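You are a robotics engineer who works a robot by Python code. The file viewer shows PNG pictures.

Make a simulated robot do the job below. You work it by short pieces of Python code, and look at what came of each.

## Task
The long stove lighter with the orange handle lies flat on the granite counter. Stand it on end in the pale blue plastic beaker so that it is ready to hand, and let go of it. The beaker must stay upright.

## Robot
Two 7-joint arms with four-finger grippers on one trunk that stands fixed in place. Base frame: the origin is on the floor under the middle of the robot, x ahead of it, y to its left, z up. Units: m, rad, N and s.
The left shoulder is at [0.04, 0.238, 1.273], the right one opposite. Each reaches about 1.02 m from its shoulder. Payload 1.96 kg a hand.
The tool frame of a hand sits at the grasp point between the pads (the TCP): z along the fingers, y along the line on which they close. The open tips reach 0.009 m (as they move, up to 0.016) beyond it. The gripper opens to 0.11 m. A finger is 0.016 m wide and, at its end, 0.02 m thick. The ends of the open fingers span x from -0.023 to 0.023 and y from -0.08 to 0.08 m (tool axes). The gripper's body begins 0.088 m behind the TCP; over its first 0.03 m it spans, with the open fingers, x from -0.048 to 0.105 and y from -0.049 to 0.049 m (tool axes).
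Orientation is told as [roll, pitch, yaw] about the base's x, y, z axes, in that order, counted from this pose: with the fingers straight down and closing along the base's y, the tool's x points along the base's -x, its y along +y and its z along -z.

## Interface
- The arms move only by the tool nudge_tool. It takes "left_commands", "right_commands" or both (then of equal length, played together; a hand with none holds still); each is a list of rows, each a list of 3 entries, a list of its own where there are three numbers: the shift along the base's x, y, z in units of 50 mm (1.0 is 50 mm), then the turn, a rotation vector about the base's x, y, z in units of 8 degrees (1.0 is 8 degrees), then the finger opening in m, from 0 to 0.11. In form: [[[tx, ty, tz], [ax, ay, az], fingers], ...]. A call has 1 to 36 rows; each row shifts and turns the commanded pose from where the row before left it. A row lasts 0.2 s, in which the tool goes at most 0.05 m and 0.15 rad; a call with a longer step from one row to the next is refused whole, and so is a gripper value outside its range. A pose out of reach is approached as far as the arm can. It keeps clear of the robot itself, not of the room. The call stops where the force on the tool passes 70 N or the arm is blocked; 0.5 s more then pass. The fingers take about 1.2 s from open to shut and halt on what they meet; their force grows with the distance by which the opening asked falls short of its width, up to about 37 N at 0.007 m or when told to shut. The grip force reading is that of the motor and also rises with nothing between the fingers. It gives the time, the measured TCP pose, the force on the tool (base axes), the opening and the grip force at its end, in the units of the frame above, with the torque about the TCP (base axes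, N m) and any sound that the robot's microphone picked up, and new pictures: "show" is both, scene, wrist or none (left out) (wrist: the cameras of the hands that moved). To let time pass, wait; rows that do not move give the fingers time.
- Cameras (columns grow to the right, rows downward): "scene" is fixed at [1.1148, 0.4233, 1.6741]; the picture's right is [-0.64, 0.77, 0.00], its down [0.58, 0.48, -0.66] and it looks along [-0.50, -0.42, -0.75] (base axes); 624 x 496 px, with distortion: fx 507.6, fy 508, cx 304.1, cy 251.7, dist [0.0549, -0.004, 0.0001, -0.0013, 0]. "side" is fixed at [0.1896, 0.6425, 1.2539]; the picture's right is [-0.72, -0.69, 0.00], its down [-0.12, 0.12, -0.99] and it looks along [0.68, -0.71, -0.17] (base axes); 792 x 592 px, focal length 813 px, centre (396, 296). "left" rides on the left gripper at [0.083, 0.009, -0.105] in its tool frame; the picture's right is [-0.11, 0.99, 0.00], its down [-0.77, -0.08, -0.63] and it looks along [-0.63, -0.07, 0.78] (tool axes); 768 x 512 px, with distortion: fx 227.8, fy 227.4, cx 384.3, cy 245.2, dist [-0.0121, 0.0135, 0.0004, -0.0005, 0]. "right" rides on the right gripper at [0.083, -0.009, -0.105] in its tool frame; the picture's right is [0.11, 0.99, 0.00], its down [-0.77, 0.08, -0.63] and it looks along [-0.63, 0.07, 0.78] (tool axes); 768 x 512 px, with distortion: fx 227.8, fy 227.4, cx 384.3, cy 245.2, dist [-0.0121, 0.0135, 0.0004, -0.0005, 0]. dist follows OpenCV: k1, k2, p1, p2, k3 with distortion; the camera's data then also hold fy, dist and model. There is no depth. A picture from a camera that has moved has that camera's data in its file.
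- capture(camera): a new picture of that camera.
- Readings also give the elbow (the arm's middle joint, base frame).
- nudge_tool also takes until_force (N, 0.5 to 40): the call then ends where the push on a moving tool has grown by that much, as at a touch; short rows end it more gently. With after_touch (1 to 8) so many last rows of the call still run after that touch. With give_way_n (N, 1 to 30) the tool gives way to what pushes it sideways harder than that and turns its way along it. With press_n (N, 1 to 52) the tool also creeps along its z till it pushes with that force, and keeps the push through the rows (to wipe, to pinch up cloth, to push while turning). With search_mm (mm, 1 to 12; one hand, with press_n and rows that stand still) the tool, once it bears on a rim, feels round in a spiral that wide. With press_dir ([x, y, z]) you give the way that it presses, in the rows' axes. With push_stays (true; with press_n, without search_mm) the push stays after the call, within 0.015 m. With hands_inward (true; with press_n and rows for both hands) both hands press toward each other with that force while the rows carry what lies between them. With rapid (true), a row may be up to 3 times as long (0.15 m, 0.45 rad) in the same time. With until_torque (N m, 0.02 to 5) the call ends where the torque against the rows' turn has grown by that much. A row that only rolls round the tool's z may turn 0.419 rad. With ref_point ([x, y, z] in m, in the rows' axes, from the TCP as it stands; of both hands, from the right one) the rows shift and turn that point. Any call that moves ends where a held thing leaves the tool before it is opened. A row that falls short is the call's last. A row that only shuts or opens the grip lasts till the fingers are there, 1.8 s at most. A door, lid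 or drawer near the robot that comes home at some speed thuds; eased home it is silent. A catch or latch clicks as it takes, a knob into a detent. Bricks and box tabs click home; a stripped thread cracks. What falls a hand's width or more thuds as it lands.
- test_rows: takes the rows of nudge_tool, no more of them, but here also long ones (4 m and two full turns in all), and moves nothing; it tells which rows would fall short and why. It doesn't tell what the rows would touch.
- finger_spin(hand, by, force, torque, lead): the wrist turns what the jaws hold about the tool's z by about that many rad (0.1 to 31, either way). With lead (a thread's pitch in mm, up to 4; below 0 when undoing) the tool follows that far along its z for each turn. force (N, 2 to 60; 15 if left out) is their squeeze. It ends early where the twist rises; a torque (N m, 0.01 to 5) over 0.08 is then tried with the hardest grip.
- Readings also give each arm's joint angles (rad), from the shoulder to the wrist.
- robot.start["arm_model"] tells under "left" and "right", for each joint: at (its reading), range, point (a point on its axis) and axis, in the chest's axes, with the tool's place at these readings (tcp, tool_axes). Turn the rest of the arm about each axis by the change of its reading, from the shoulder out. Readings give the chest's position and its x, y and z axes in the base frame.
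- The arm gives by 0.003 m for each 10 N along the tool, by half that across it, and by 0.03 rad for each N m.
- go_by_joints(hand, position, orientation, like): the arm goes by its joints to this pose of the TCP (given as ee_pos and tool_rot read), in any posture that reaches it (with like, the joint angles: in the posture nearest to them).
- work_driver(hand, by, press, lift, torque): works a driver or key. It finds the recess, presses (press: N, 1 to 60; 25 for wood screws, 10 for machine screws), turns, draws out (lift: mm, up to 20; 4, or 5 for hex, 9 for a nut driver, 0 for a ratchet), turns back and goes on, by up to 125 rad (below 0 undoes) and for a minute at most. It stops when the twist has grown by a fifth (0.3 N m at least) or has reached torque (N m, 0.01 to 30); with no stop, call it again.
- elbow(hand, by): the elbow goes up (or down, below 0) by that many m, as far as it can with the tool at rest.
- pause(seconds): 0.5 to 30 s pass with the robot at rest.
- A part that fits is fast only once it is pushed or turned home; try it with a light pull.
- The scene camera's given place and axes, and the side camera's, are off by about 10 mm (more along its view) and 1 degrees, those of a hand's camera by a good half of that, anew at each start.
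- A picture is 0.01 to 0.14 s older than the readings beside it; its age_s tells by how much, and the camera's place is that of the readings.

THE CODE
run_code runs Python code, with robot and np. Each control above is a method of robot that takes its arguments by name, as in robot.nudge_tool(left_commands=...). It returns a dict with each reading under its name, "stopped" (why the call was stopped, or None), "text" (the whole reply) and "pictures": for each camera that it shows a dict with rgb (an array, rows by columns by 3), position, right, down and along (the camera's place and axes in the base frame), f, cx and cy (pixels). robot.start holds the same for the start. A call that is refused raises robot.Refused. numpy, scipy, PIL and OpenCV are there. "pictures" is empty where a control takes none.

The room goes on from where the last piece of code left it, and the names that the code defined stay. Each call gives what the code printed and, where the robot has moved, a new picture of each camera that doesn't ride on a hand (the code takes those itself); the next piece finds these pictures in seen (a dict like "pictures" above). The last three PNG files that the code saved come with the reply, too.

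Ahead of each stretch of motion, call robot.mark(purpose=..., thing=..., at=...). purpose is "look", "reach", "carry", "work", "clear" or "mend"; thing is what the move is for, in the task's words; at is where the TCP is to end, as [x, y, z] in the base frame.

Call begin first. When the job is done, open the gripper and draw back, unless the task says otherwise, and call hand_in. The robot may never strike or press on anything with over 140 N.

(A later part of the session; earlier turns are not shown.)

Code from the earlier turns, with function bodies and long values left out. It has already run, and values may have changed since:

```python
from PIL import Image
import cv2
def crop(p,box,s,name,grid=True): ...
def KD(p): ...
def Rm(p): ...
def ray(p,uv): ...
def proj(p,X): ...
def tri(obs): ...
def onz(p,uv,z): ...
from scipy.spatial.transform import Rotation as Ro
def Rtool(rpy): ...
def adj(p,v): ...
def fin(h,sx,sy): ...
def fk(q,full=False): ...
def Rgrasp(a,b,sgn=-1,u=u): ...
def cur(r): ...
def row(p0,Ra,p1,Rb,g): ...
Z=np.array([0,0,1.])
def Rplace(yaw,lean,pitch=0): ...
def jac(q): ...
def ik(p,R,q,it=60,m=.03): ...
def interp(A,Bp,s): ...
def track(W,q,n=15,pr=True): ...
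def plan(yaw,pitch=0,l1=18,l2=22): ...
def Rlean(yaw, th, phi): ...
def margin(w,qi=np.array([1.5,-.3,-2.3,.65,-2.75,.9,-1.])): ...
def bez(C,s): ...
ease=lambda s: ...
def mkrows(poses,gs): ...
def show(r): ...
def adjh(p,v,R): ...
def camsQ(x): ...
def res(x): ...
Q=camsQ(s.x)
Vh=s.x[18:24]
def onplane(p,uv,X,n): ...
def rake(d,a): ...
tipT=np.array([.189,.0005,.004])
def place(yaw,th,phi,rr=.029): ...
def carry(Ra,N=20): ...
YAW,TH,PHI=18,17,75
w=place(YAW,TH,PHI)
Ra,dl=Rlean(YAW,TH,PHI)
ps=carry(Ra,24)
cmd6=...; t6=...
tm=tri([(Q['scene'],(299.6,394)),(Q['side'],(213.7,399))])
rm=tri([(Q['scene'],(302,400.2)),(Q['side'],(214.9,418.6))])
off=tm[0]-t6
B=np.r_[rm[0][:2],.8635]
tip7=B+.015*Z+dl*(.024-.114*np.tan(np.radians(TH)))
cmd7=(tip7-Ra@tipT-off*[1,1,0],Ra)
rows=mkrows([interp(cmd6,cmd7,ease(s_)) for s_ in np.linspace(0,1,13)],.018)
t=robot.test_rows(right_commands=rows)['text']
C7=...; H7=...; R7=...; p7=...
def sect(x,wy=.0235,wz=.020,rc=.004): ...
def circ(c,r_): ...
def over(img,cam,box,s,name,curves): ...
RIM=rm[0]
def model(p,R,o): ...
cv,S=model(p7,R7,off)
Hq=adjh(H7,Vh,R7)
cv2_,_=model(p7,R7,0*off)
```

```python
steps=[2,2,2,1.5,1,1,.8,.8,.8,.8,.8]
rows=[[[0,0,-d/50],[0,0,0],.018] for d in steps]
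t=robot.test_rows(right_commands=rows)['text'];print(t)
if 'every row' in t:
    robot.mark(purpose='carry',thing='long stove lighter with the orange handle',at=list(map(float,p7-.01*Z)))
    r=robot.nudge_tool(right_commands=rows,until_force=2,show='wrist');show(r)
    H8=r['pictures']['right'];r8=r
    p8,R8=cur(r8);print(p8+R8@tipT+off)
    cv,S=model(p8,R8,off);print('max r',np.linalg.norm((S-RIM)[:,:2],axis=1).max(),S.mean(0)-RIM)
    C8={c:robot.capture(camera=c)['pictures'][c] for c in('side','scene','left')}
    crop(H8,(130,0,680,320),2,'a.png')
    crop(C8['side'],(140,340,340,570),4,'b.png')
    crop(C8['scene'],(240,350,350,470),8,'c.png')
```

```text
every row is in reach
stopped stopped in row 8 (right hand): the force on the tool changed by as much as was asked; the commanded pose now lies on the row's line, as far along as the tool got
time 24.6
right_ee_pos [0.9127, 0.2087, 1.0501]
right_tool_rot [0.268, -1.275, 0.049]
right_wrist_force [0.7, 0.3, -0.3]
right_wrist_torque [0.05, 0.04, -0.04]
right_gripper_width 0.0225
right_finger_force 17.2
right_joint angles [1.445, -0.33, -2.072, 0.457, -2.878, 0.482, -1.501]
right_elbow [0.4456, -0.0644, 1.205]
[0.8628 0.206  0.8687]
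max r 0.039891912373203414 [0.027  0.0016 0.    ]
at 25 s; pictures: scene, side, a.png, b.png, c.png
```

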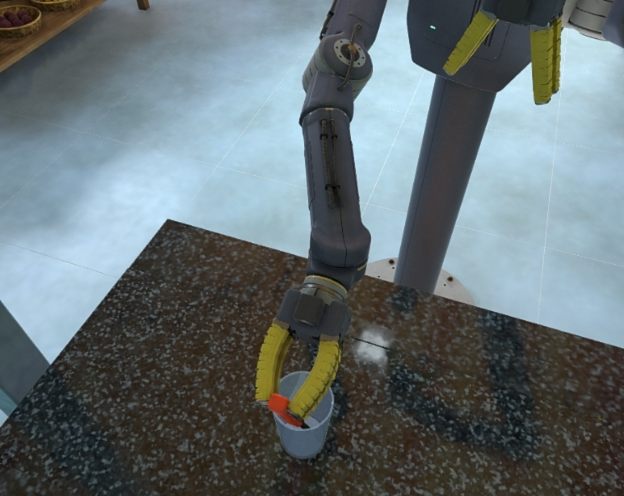

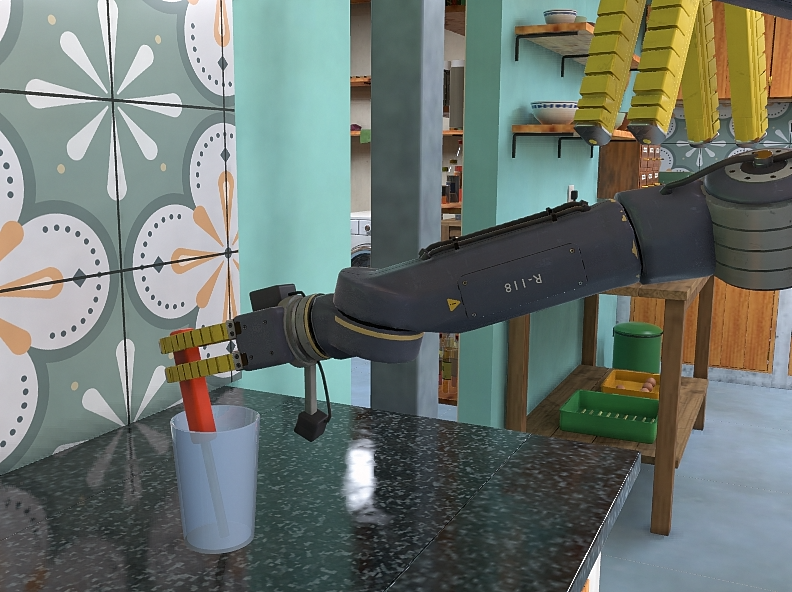

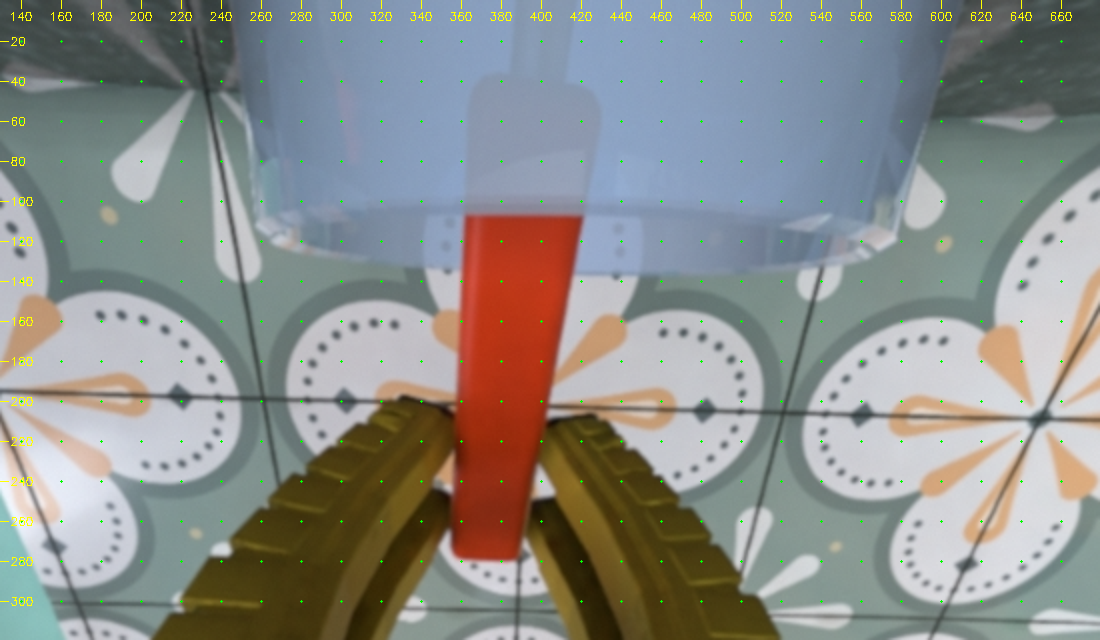

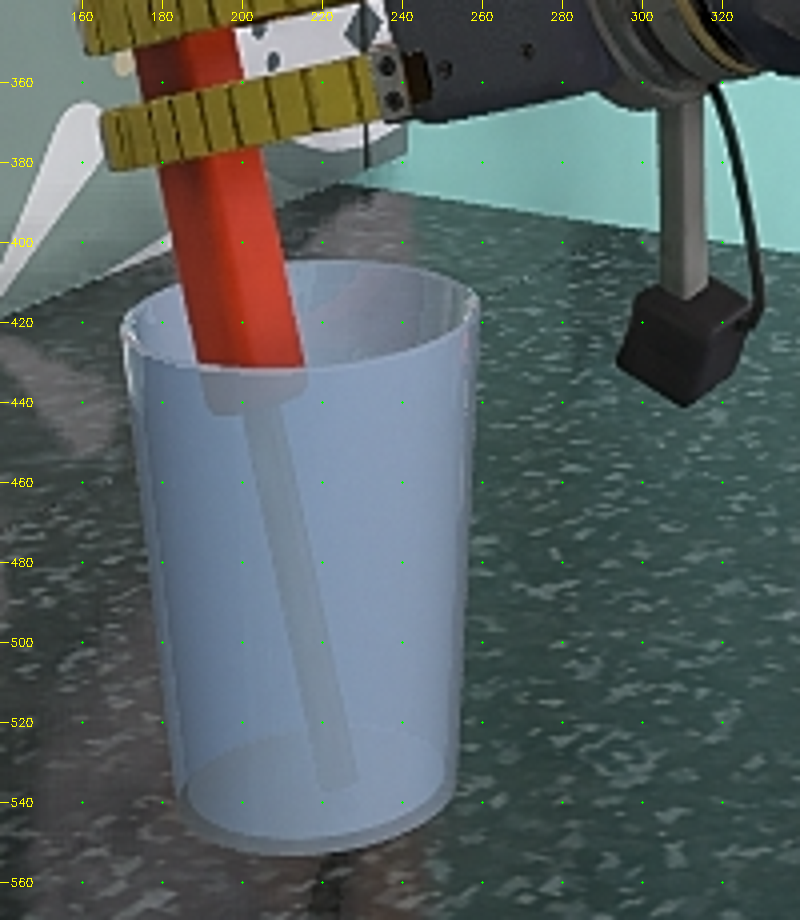

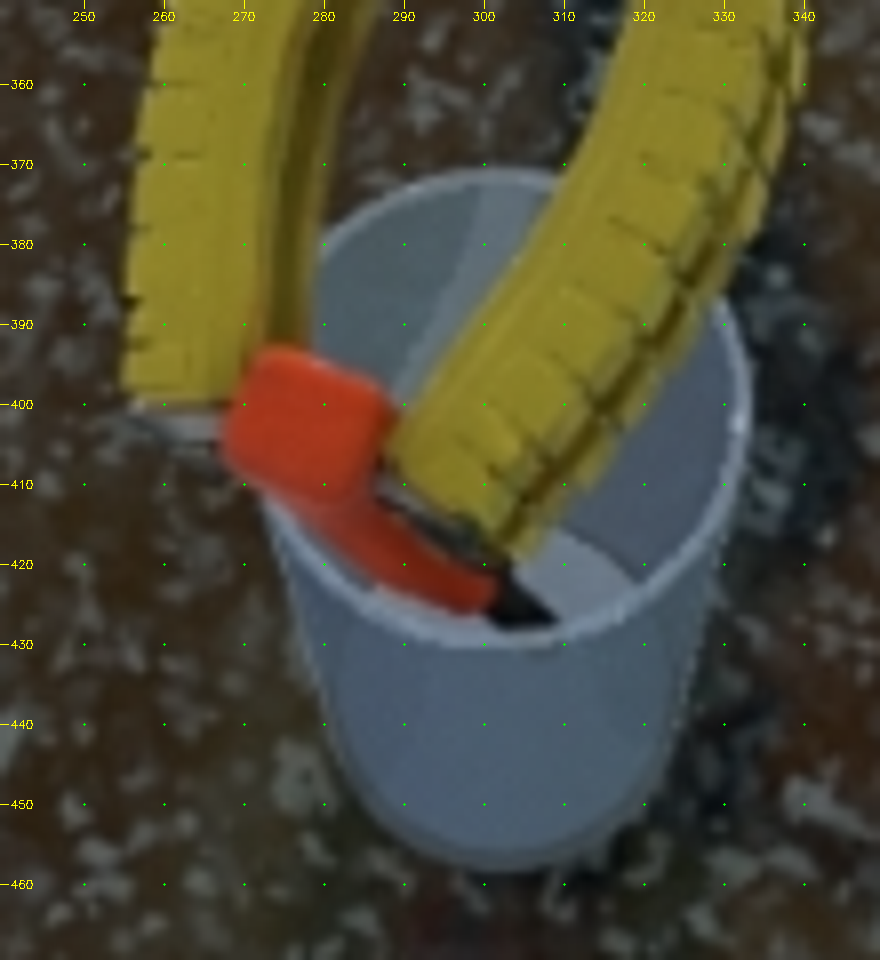

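```python
tip8=p8+R8@tipT
d2=np.array([np.cos(np.radians(12)),np.sin(np.radians(12)),0])
def lean(a):
    R=Ro.from_rotvec(np.cross(Z,d2)*np.radians(a)).as_matrix()@R8;return tip8-R@tipT,R
poses=[lean(a) for a in(0,.5,1.0,1.4)]
rows=mkrows(poses,.018)
t=robot.test_rows(right_commands=rows)['text'];print(t,margin(poses[-1])[0])
if 'every row' in t:
    robot.mark(purpose='carry',thing='long stove lighter with the orange handle',at=list(map(float,poses[-1][0])))
    r=robot.nudge_tool(right_commands=rows,show='wrist');show(r)
    H9=r['pictures']['right'];r9=r;cmd9=poses[-1]
    p9,R9=cur(r9);print(p9+R9@tipT+off)
    cv,S=model(p9,R9,off);print('max r',np.linalg.norm((S-RIM)[:,:2],axis=1).max(),S.mean(0)-RIM)
    C9={c:robot.capture(camera=c)['pictures'][c] for c in('side','scene','left')}
    crop(C9['side'],(140,340,340,570),4,'b.png')
    crop(C9['scene'],(240,350,350,470),8,'c.png')
```

```text
max step 0.0016475087403265082 0.008726646259971637
every row is in reach [ 1.4243 -0.3796 -2.0937  0.3221 -2.6779  0.3914 -1.6395  0.0436]
stopped None
time 25.5
right_ee_pos [0.9157, 0.2089, 1.048]
right_tool_rot [0.255, -1.257, 0.061]
right_wrist_force [-0.2, 0.5, -0.2]
right_wrist_torque [-0.01, 0.06, -0.01]
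right_gripper_width 0.0229
right_finger_force 18.0
right_joint angles [1.431, -0.36, -2.066, 0.375, -2.763, 0.428, -1.599]
right_elbow [0.4366, -0.057, 1.2021]
[0.8626 0.2053 0.8675]
max r 0.042519477249959296 [0.0296 0.0016 0.    ]
at 25 s; pictures: scene, side, b.png, c.png
```

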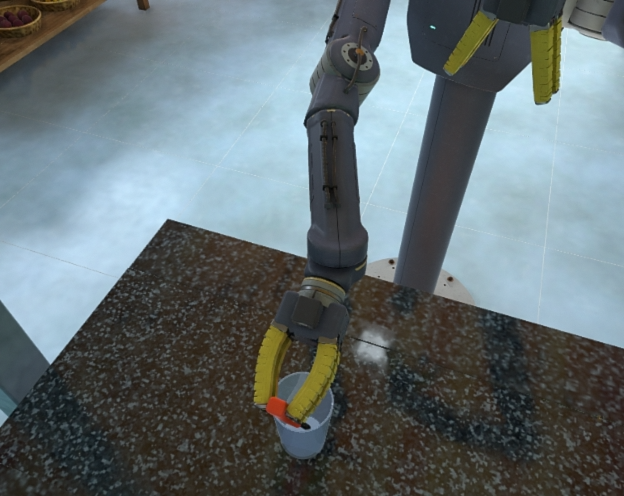

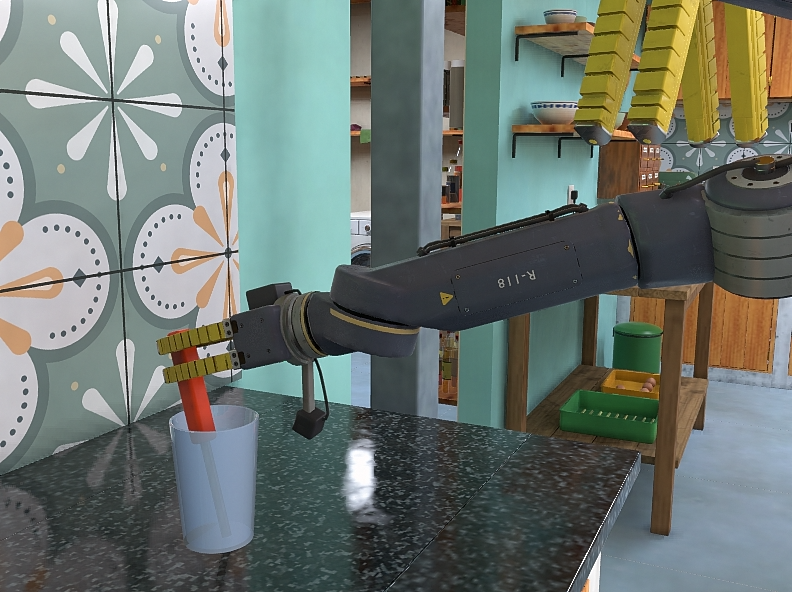

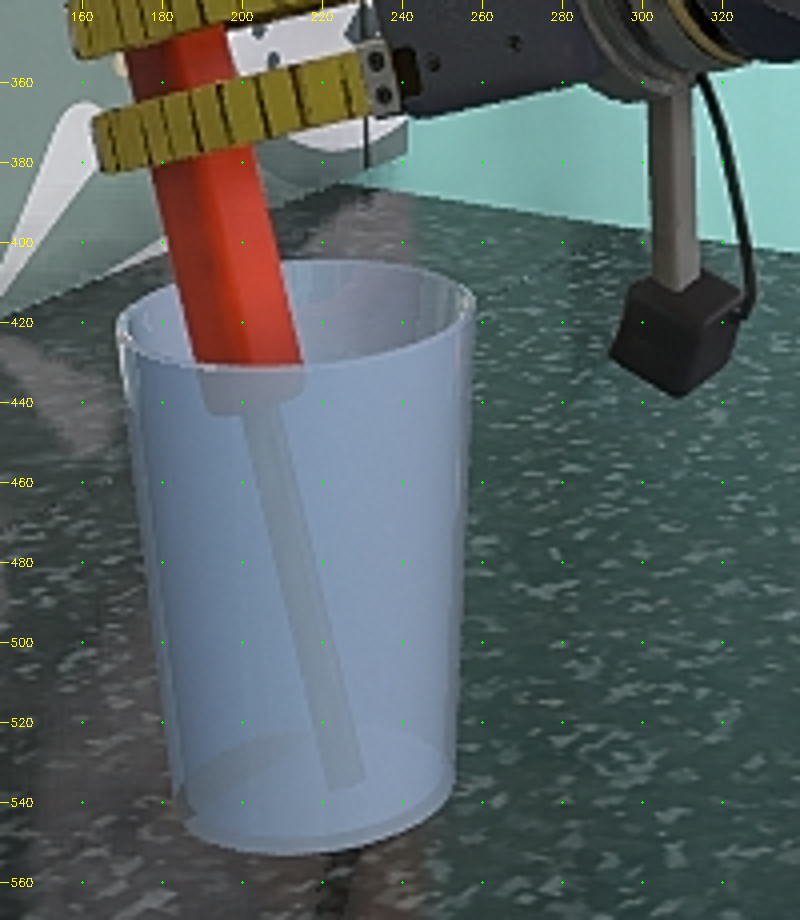

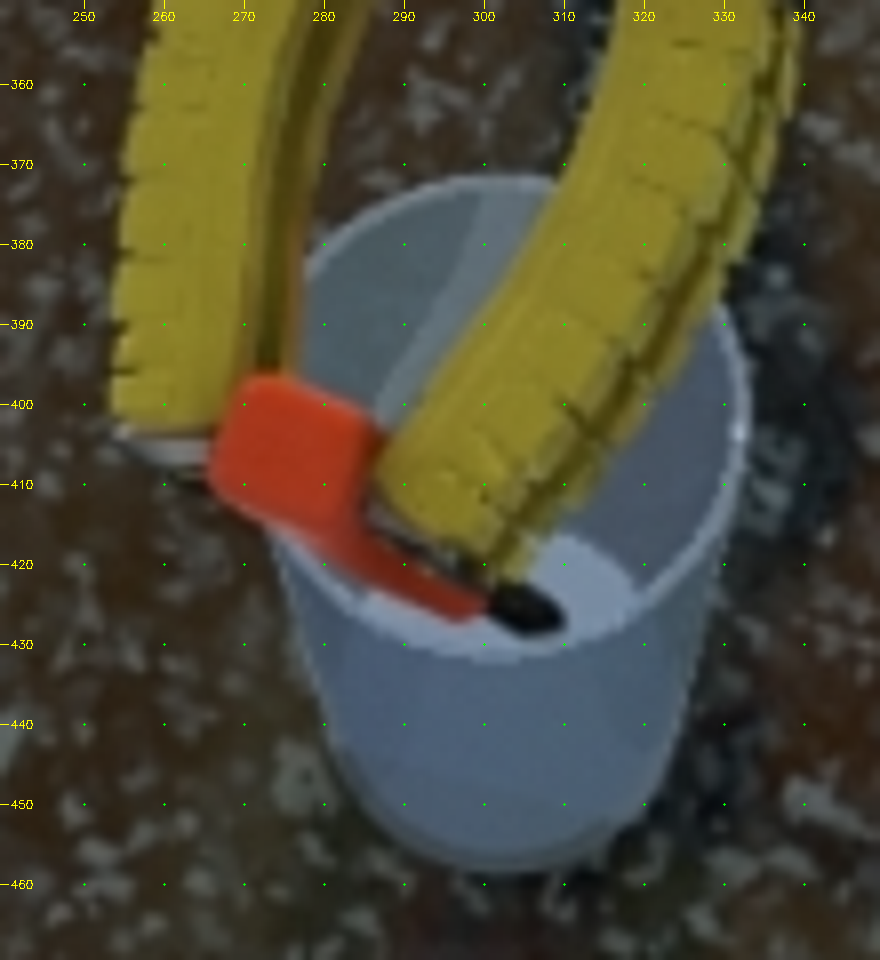

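```python
cmd10=(cmd9[0]-.0022*d2-.0003*Z,cmd9[1])
rows=mkrows([interp(cmd9,cmd10,s_) for s_ in(0,.5,1)],.018)
robot.mark(purpose='carry',thing='long stove lighter with the orange handle',at=list(map(float,cmd10[0])))
r=robot.nudge_tool(right_commands=rows,show='wrist');show(r)
H10=r['pictures']['right'];r10=r
C10={c:robot.capture(camera=c)['pictures'][c] for c in('side','scene','left')}
crop(H10,(130,0,680,320),2,'a.png')
crop(C10['side'],(140,340,340,570),4,'b.png')
crop(C10['scene'],(240,350,350,470),8,'c.png')
```

```text
max step 0.0011101801655587558 0.0
stopped None
time 26.4
right_ee_pos [0.9143, 0.2095, 1.0487]
right_tool_rot [0.248, -1.252, 0.066]
right_wrist_force [-0.2, -0.9, 0.2]
right_wrist_torque [-0.03, 0.03, -0.02]
right_gripper_width 0.0223
right_finger_force 17.2
right_joint angles [1.438, -0.351, -2.07, 0.401, -2.761, 0.445, -1.6]
right_elbow [0.4406, -0.0578, 1.2022]
at 26 s; pictures: scene, side, a.png, b.png, c.png
```

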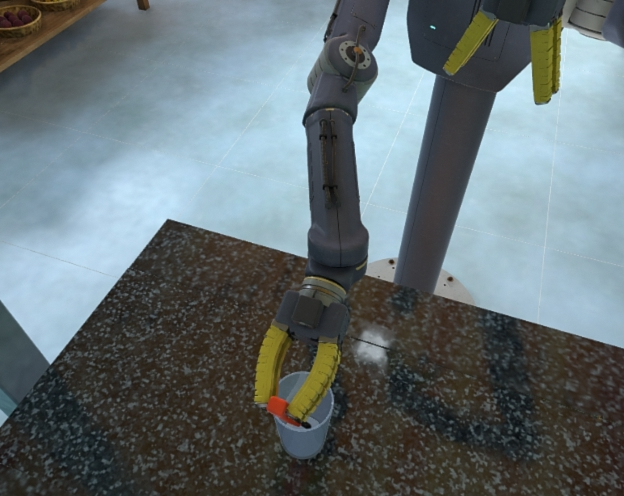

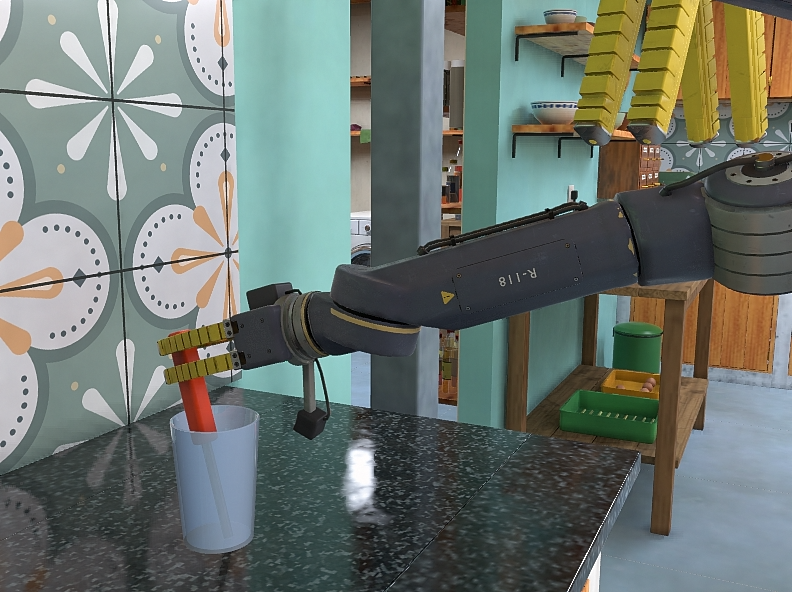

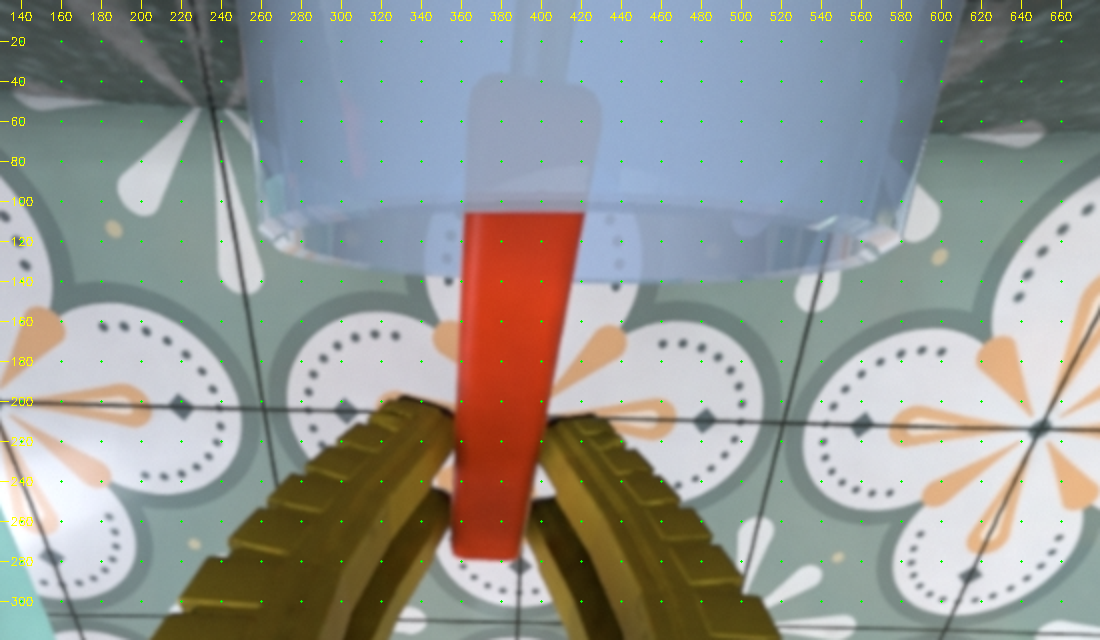

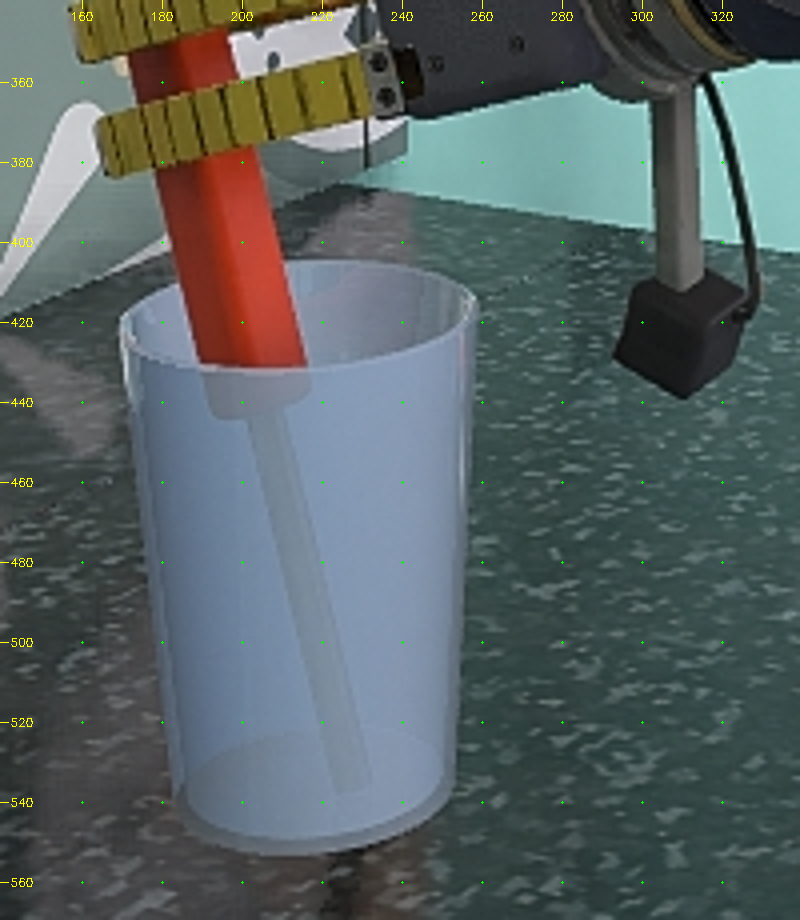

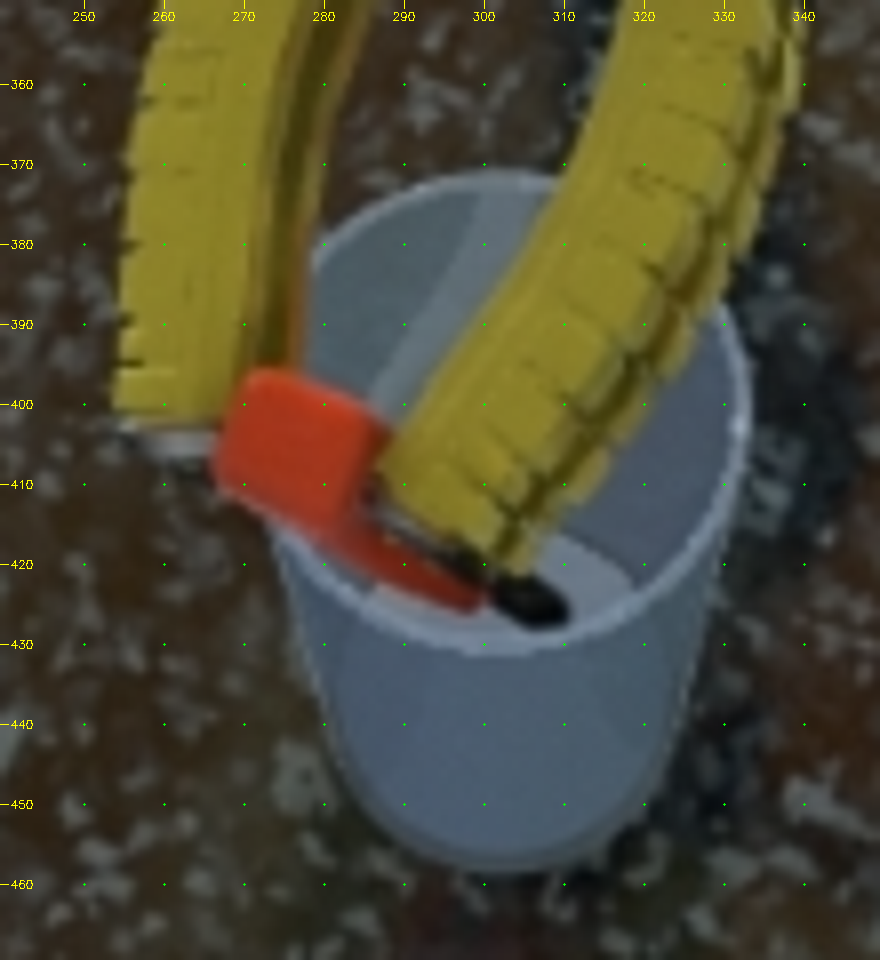

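```python
robot.mark(purpose='clear',thing='long stove lighter with the orange handle',at=list(map(float,cmd10[0])))
rows=[[[0,0,0],[0,0,0],g] for g in(.0212,.0244,.0276,.031,.037,.048)]
r=robot.nudge_tool(right_commands=rows,show='wrist');show(r);print(r['text'][-300:])
H11=r['pictures']['right'];r11=r
C11={c:robot.capture(camera=c)['pictures'][c] for c in('side','scene','left')}
crop(H11,(130,0,680,320),2,'a.png')
crop(C11['side'],(130,300,340,570),4,'b.png')
crop(C11['scene'],(230,350,350,470),8,'c.png')
```

```text
stopped None
time 28.5
right_ee_pos [0.9146, 0.2091, 1.0486]
right_tool_rot [0.249, -1.251, 0.064]
right_wrist_force [-0.2, -0.6, -0.5]
right_wrist_torque [-0.01, 0.0, -0.01]
right_gripper_width 0.0491
right_finger_force 3.5
right_joint angles [1.438, -0.351, -2.068, 0.4, -2.758, 0.443, -1.602]
right_elbow [0.4406, -0.0578, 1.2022]
_finger_force: 3.5
right_joint angles: [1.438, -0.351, -2.068, 0.4, -2.758, 0.443, -1.602]
right_elbow: [0.4406, -0.0578, 1.2022]
right joints allow a turn about the tool's z of: [4.712, -1.745]
chest position: [-0.0009, 0.0002, 1.2731]
chest axes: [[1.0, 0.0, 0.0], [0.0, 1.0, 0.0], [0.0, 0.0, 1.0]]
at 29 s; pictures: scene, side, a.png, b.png, c.png
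```

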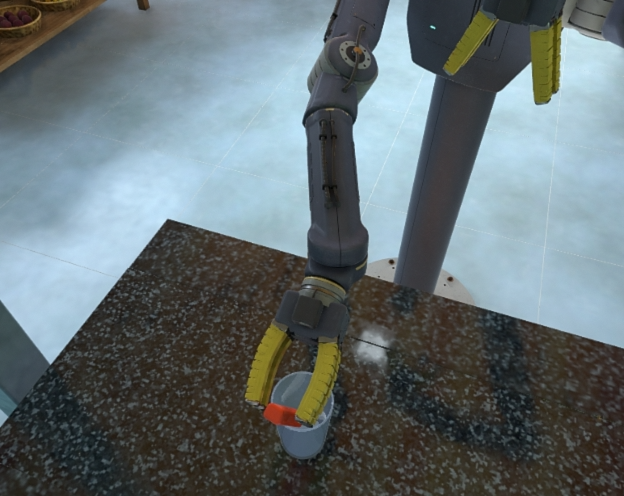

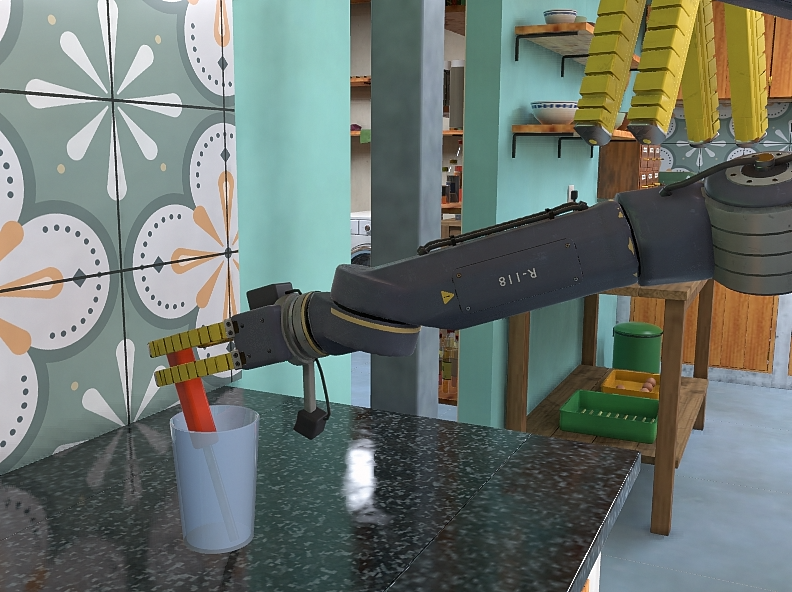

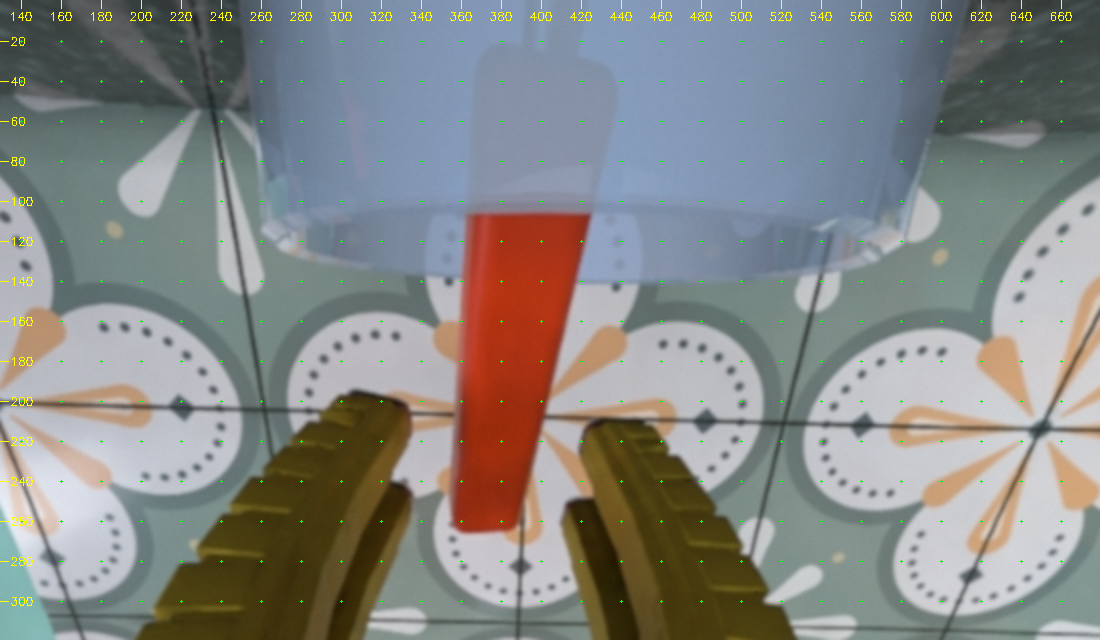

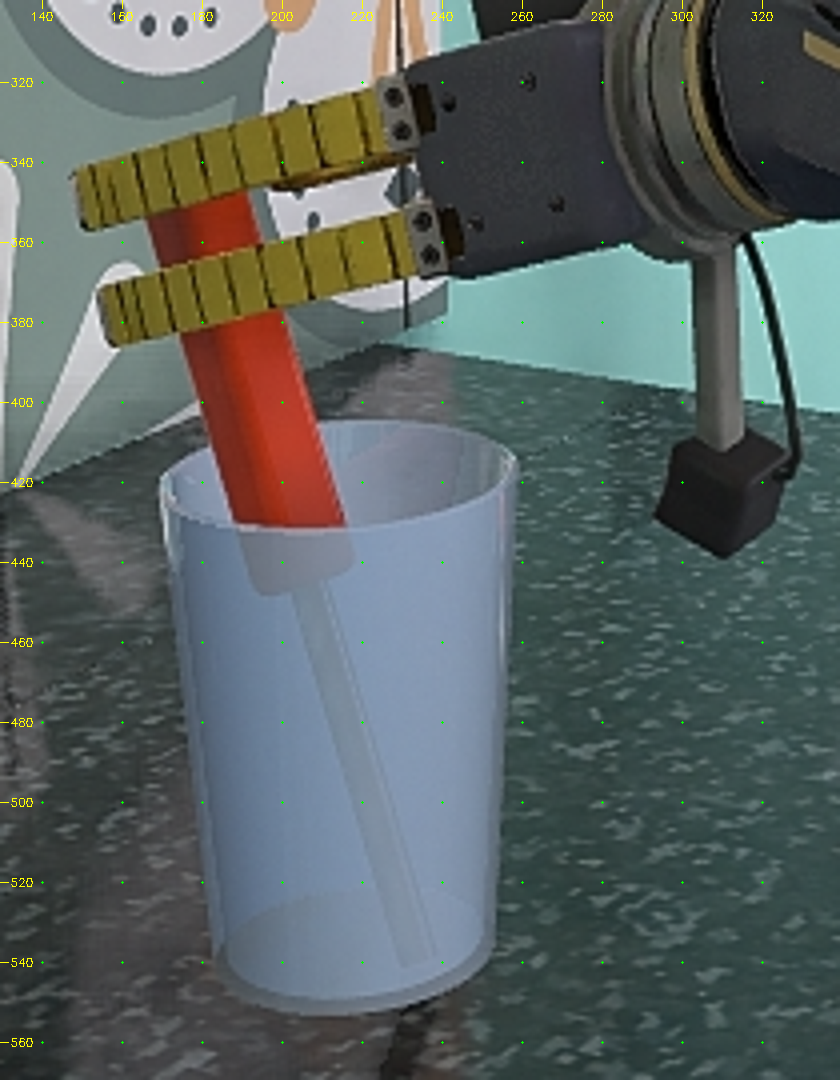

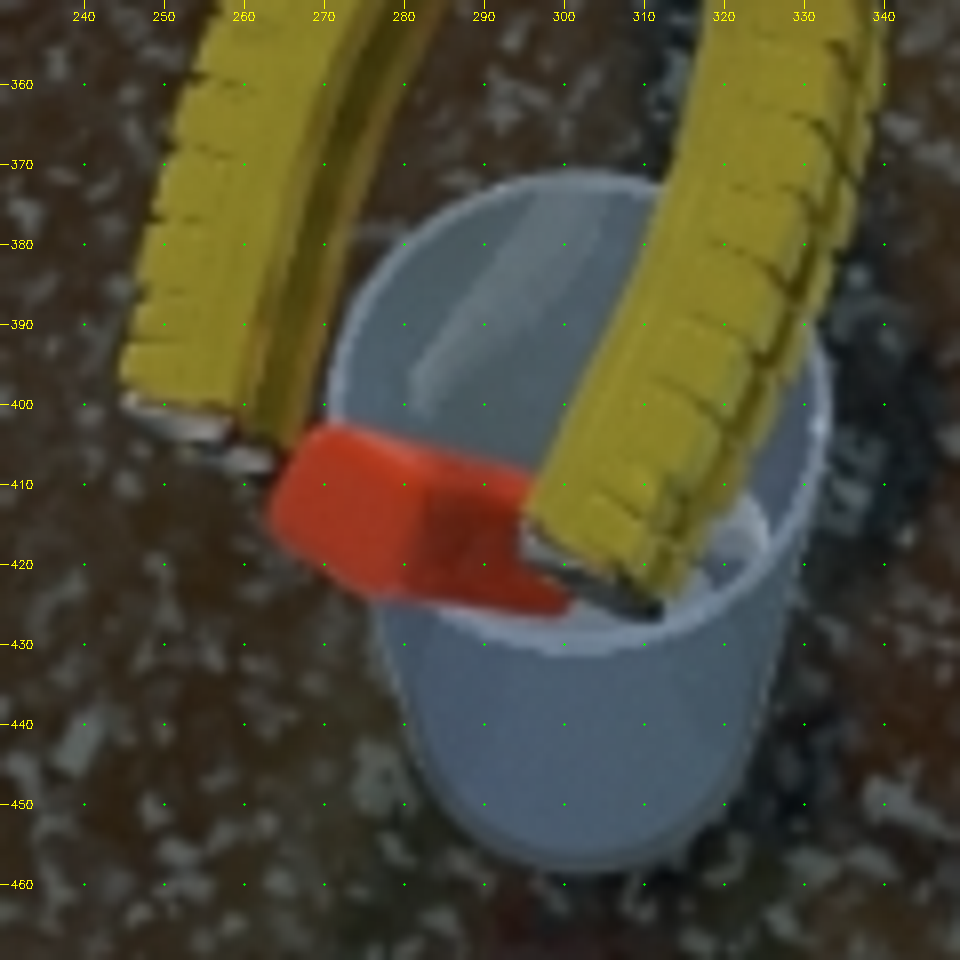

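```python
pA,RA=cmd10
pe=pA-.13*RA[:,2]+[0,-.07,.04];Re=Rlean(4,30,75)[0]
C=[pA,pA-.06*RA[:,2],pe]
ps=[(bez(C,ease(s_)),interp(cmd10,(pe,Re),ease(s_)**1.5)[1]) for s_ in np.linspace(0,1,11)]
rows=mkrows(ps,[.055,.06,.07]+[.11]*7)
t=robot.test_rows(right_commands=rows)['text'];print(t,pe)
q=np.array(r11['right_joint angles'])
for w_ in ps: q,e,el=ik(*w_,q)
print(q,jac(q)[3])
if 'every row' in t:
    robot.mark(purpose='clear',thing='long stove lighter with the orange handle',at=list(map(float,pe)))
    r=robot.nudge_tool(right_commands=rows);show(r)
    A_=robot.capture(camera='side')['pictures']['side']
    robot.pause(seconds=2)
    B_=robot.capture(camera='side')['pictures']['side']
    crop(A_,(130,300,340,570),3,'a.png');crop(B_,(130,300,340,570),3,'b.png')
```

```text
max step 0.02952442314405356 0.056896698692506444
every row is in reach [0.7977 0.0991 1.1281]
[ 1.928  -0.0545 -2.2432  1.4135 -2.6487  1.0653 -1.3547] [[ 0.0391 -0.1609  1.2731]
 [ 0.0391 -0.2381  1.2731]
 [ 0.1633 -0.2308  1.3194]
 [ 0.459  -0.1881  1.4078]
 [ 0.524  -0.1046  1.3634]
 [ 0.5993  0.0775  1.238 ]
 [ 0.6472  0.0828  1.2115]]
stopped None
time 31.0
right_ee_pos [0.7979, 0.1009, 1.1284]
right_tool_rot [0.254, -1.046, -0.192]
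right_wrist_force [0.9, 0.7, 0.1]
right_wrist_torque [0.02, -0.01, 0.0]
right_gripper_width 0.1098
right_finger_force 0.0
right_joint angles [1.906, -0.04, -2.203, 1.412, -2.67, 1.103, -1.401]
right_elbow [0.4638, -0.1938, 1.4016]
at 33 s; pictures: scene, side, a.png, b.png
```

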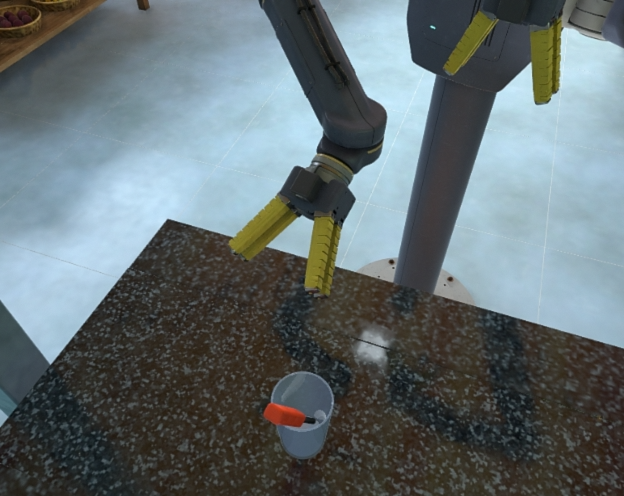

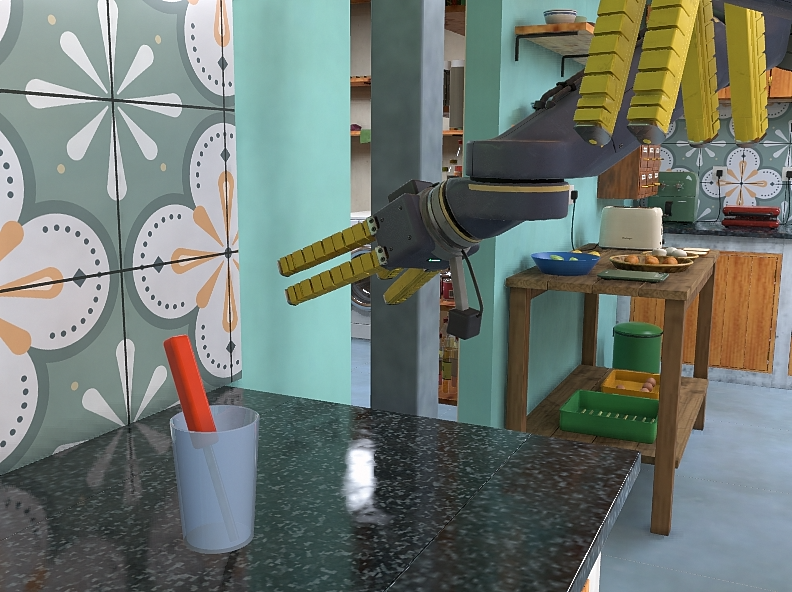

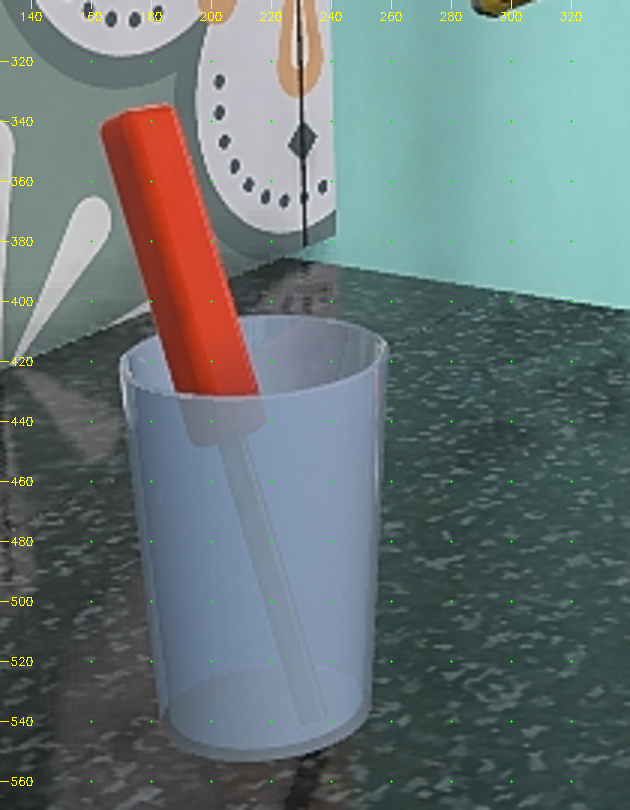

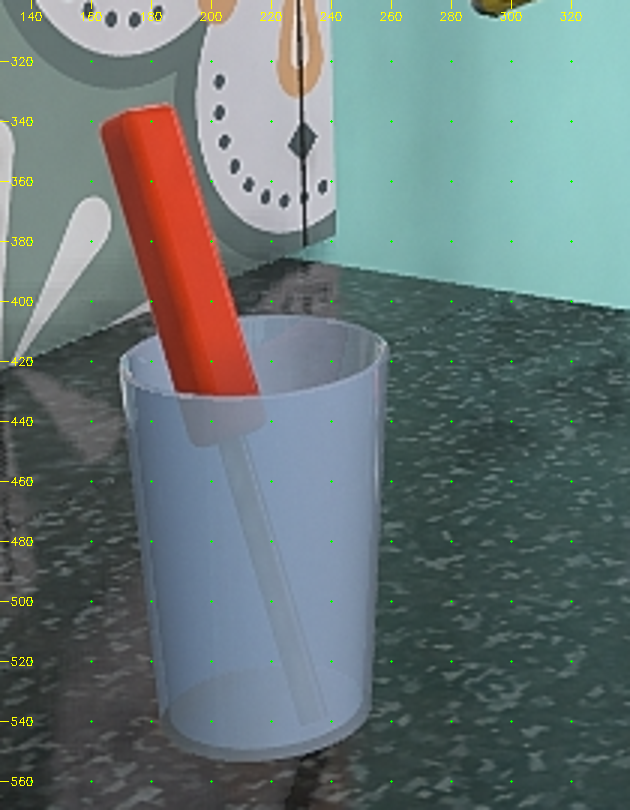

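Request:
hand_in()

```text
Handed in.
```

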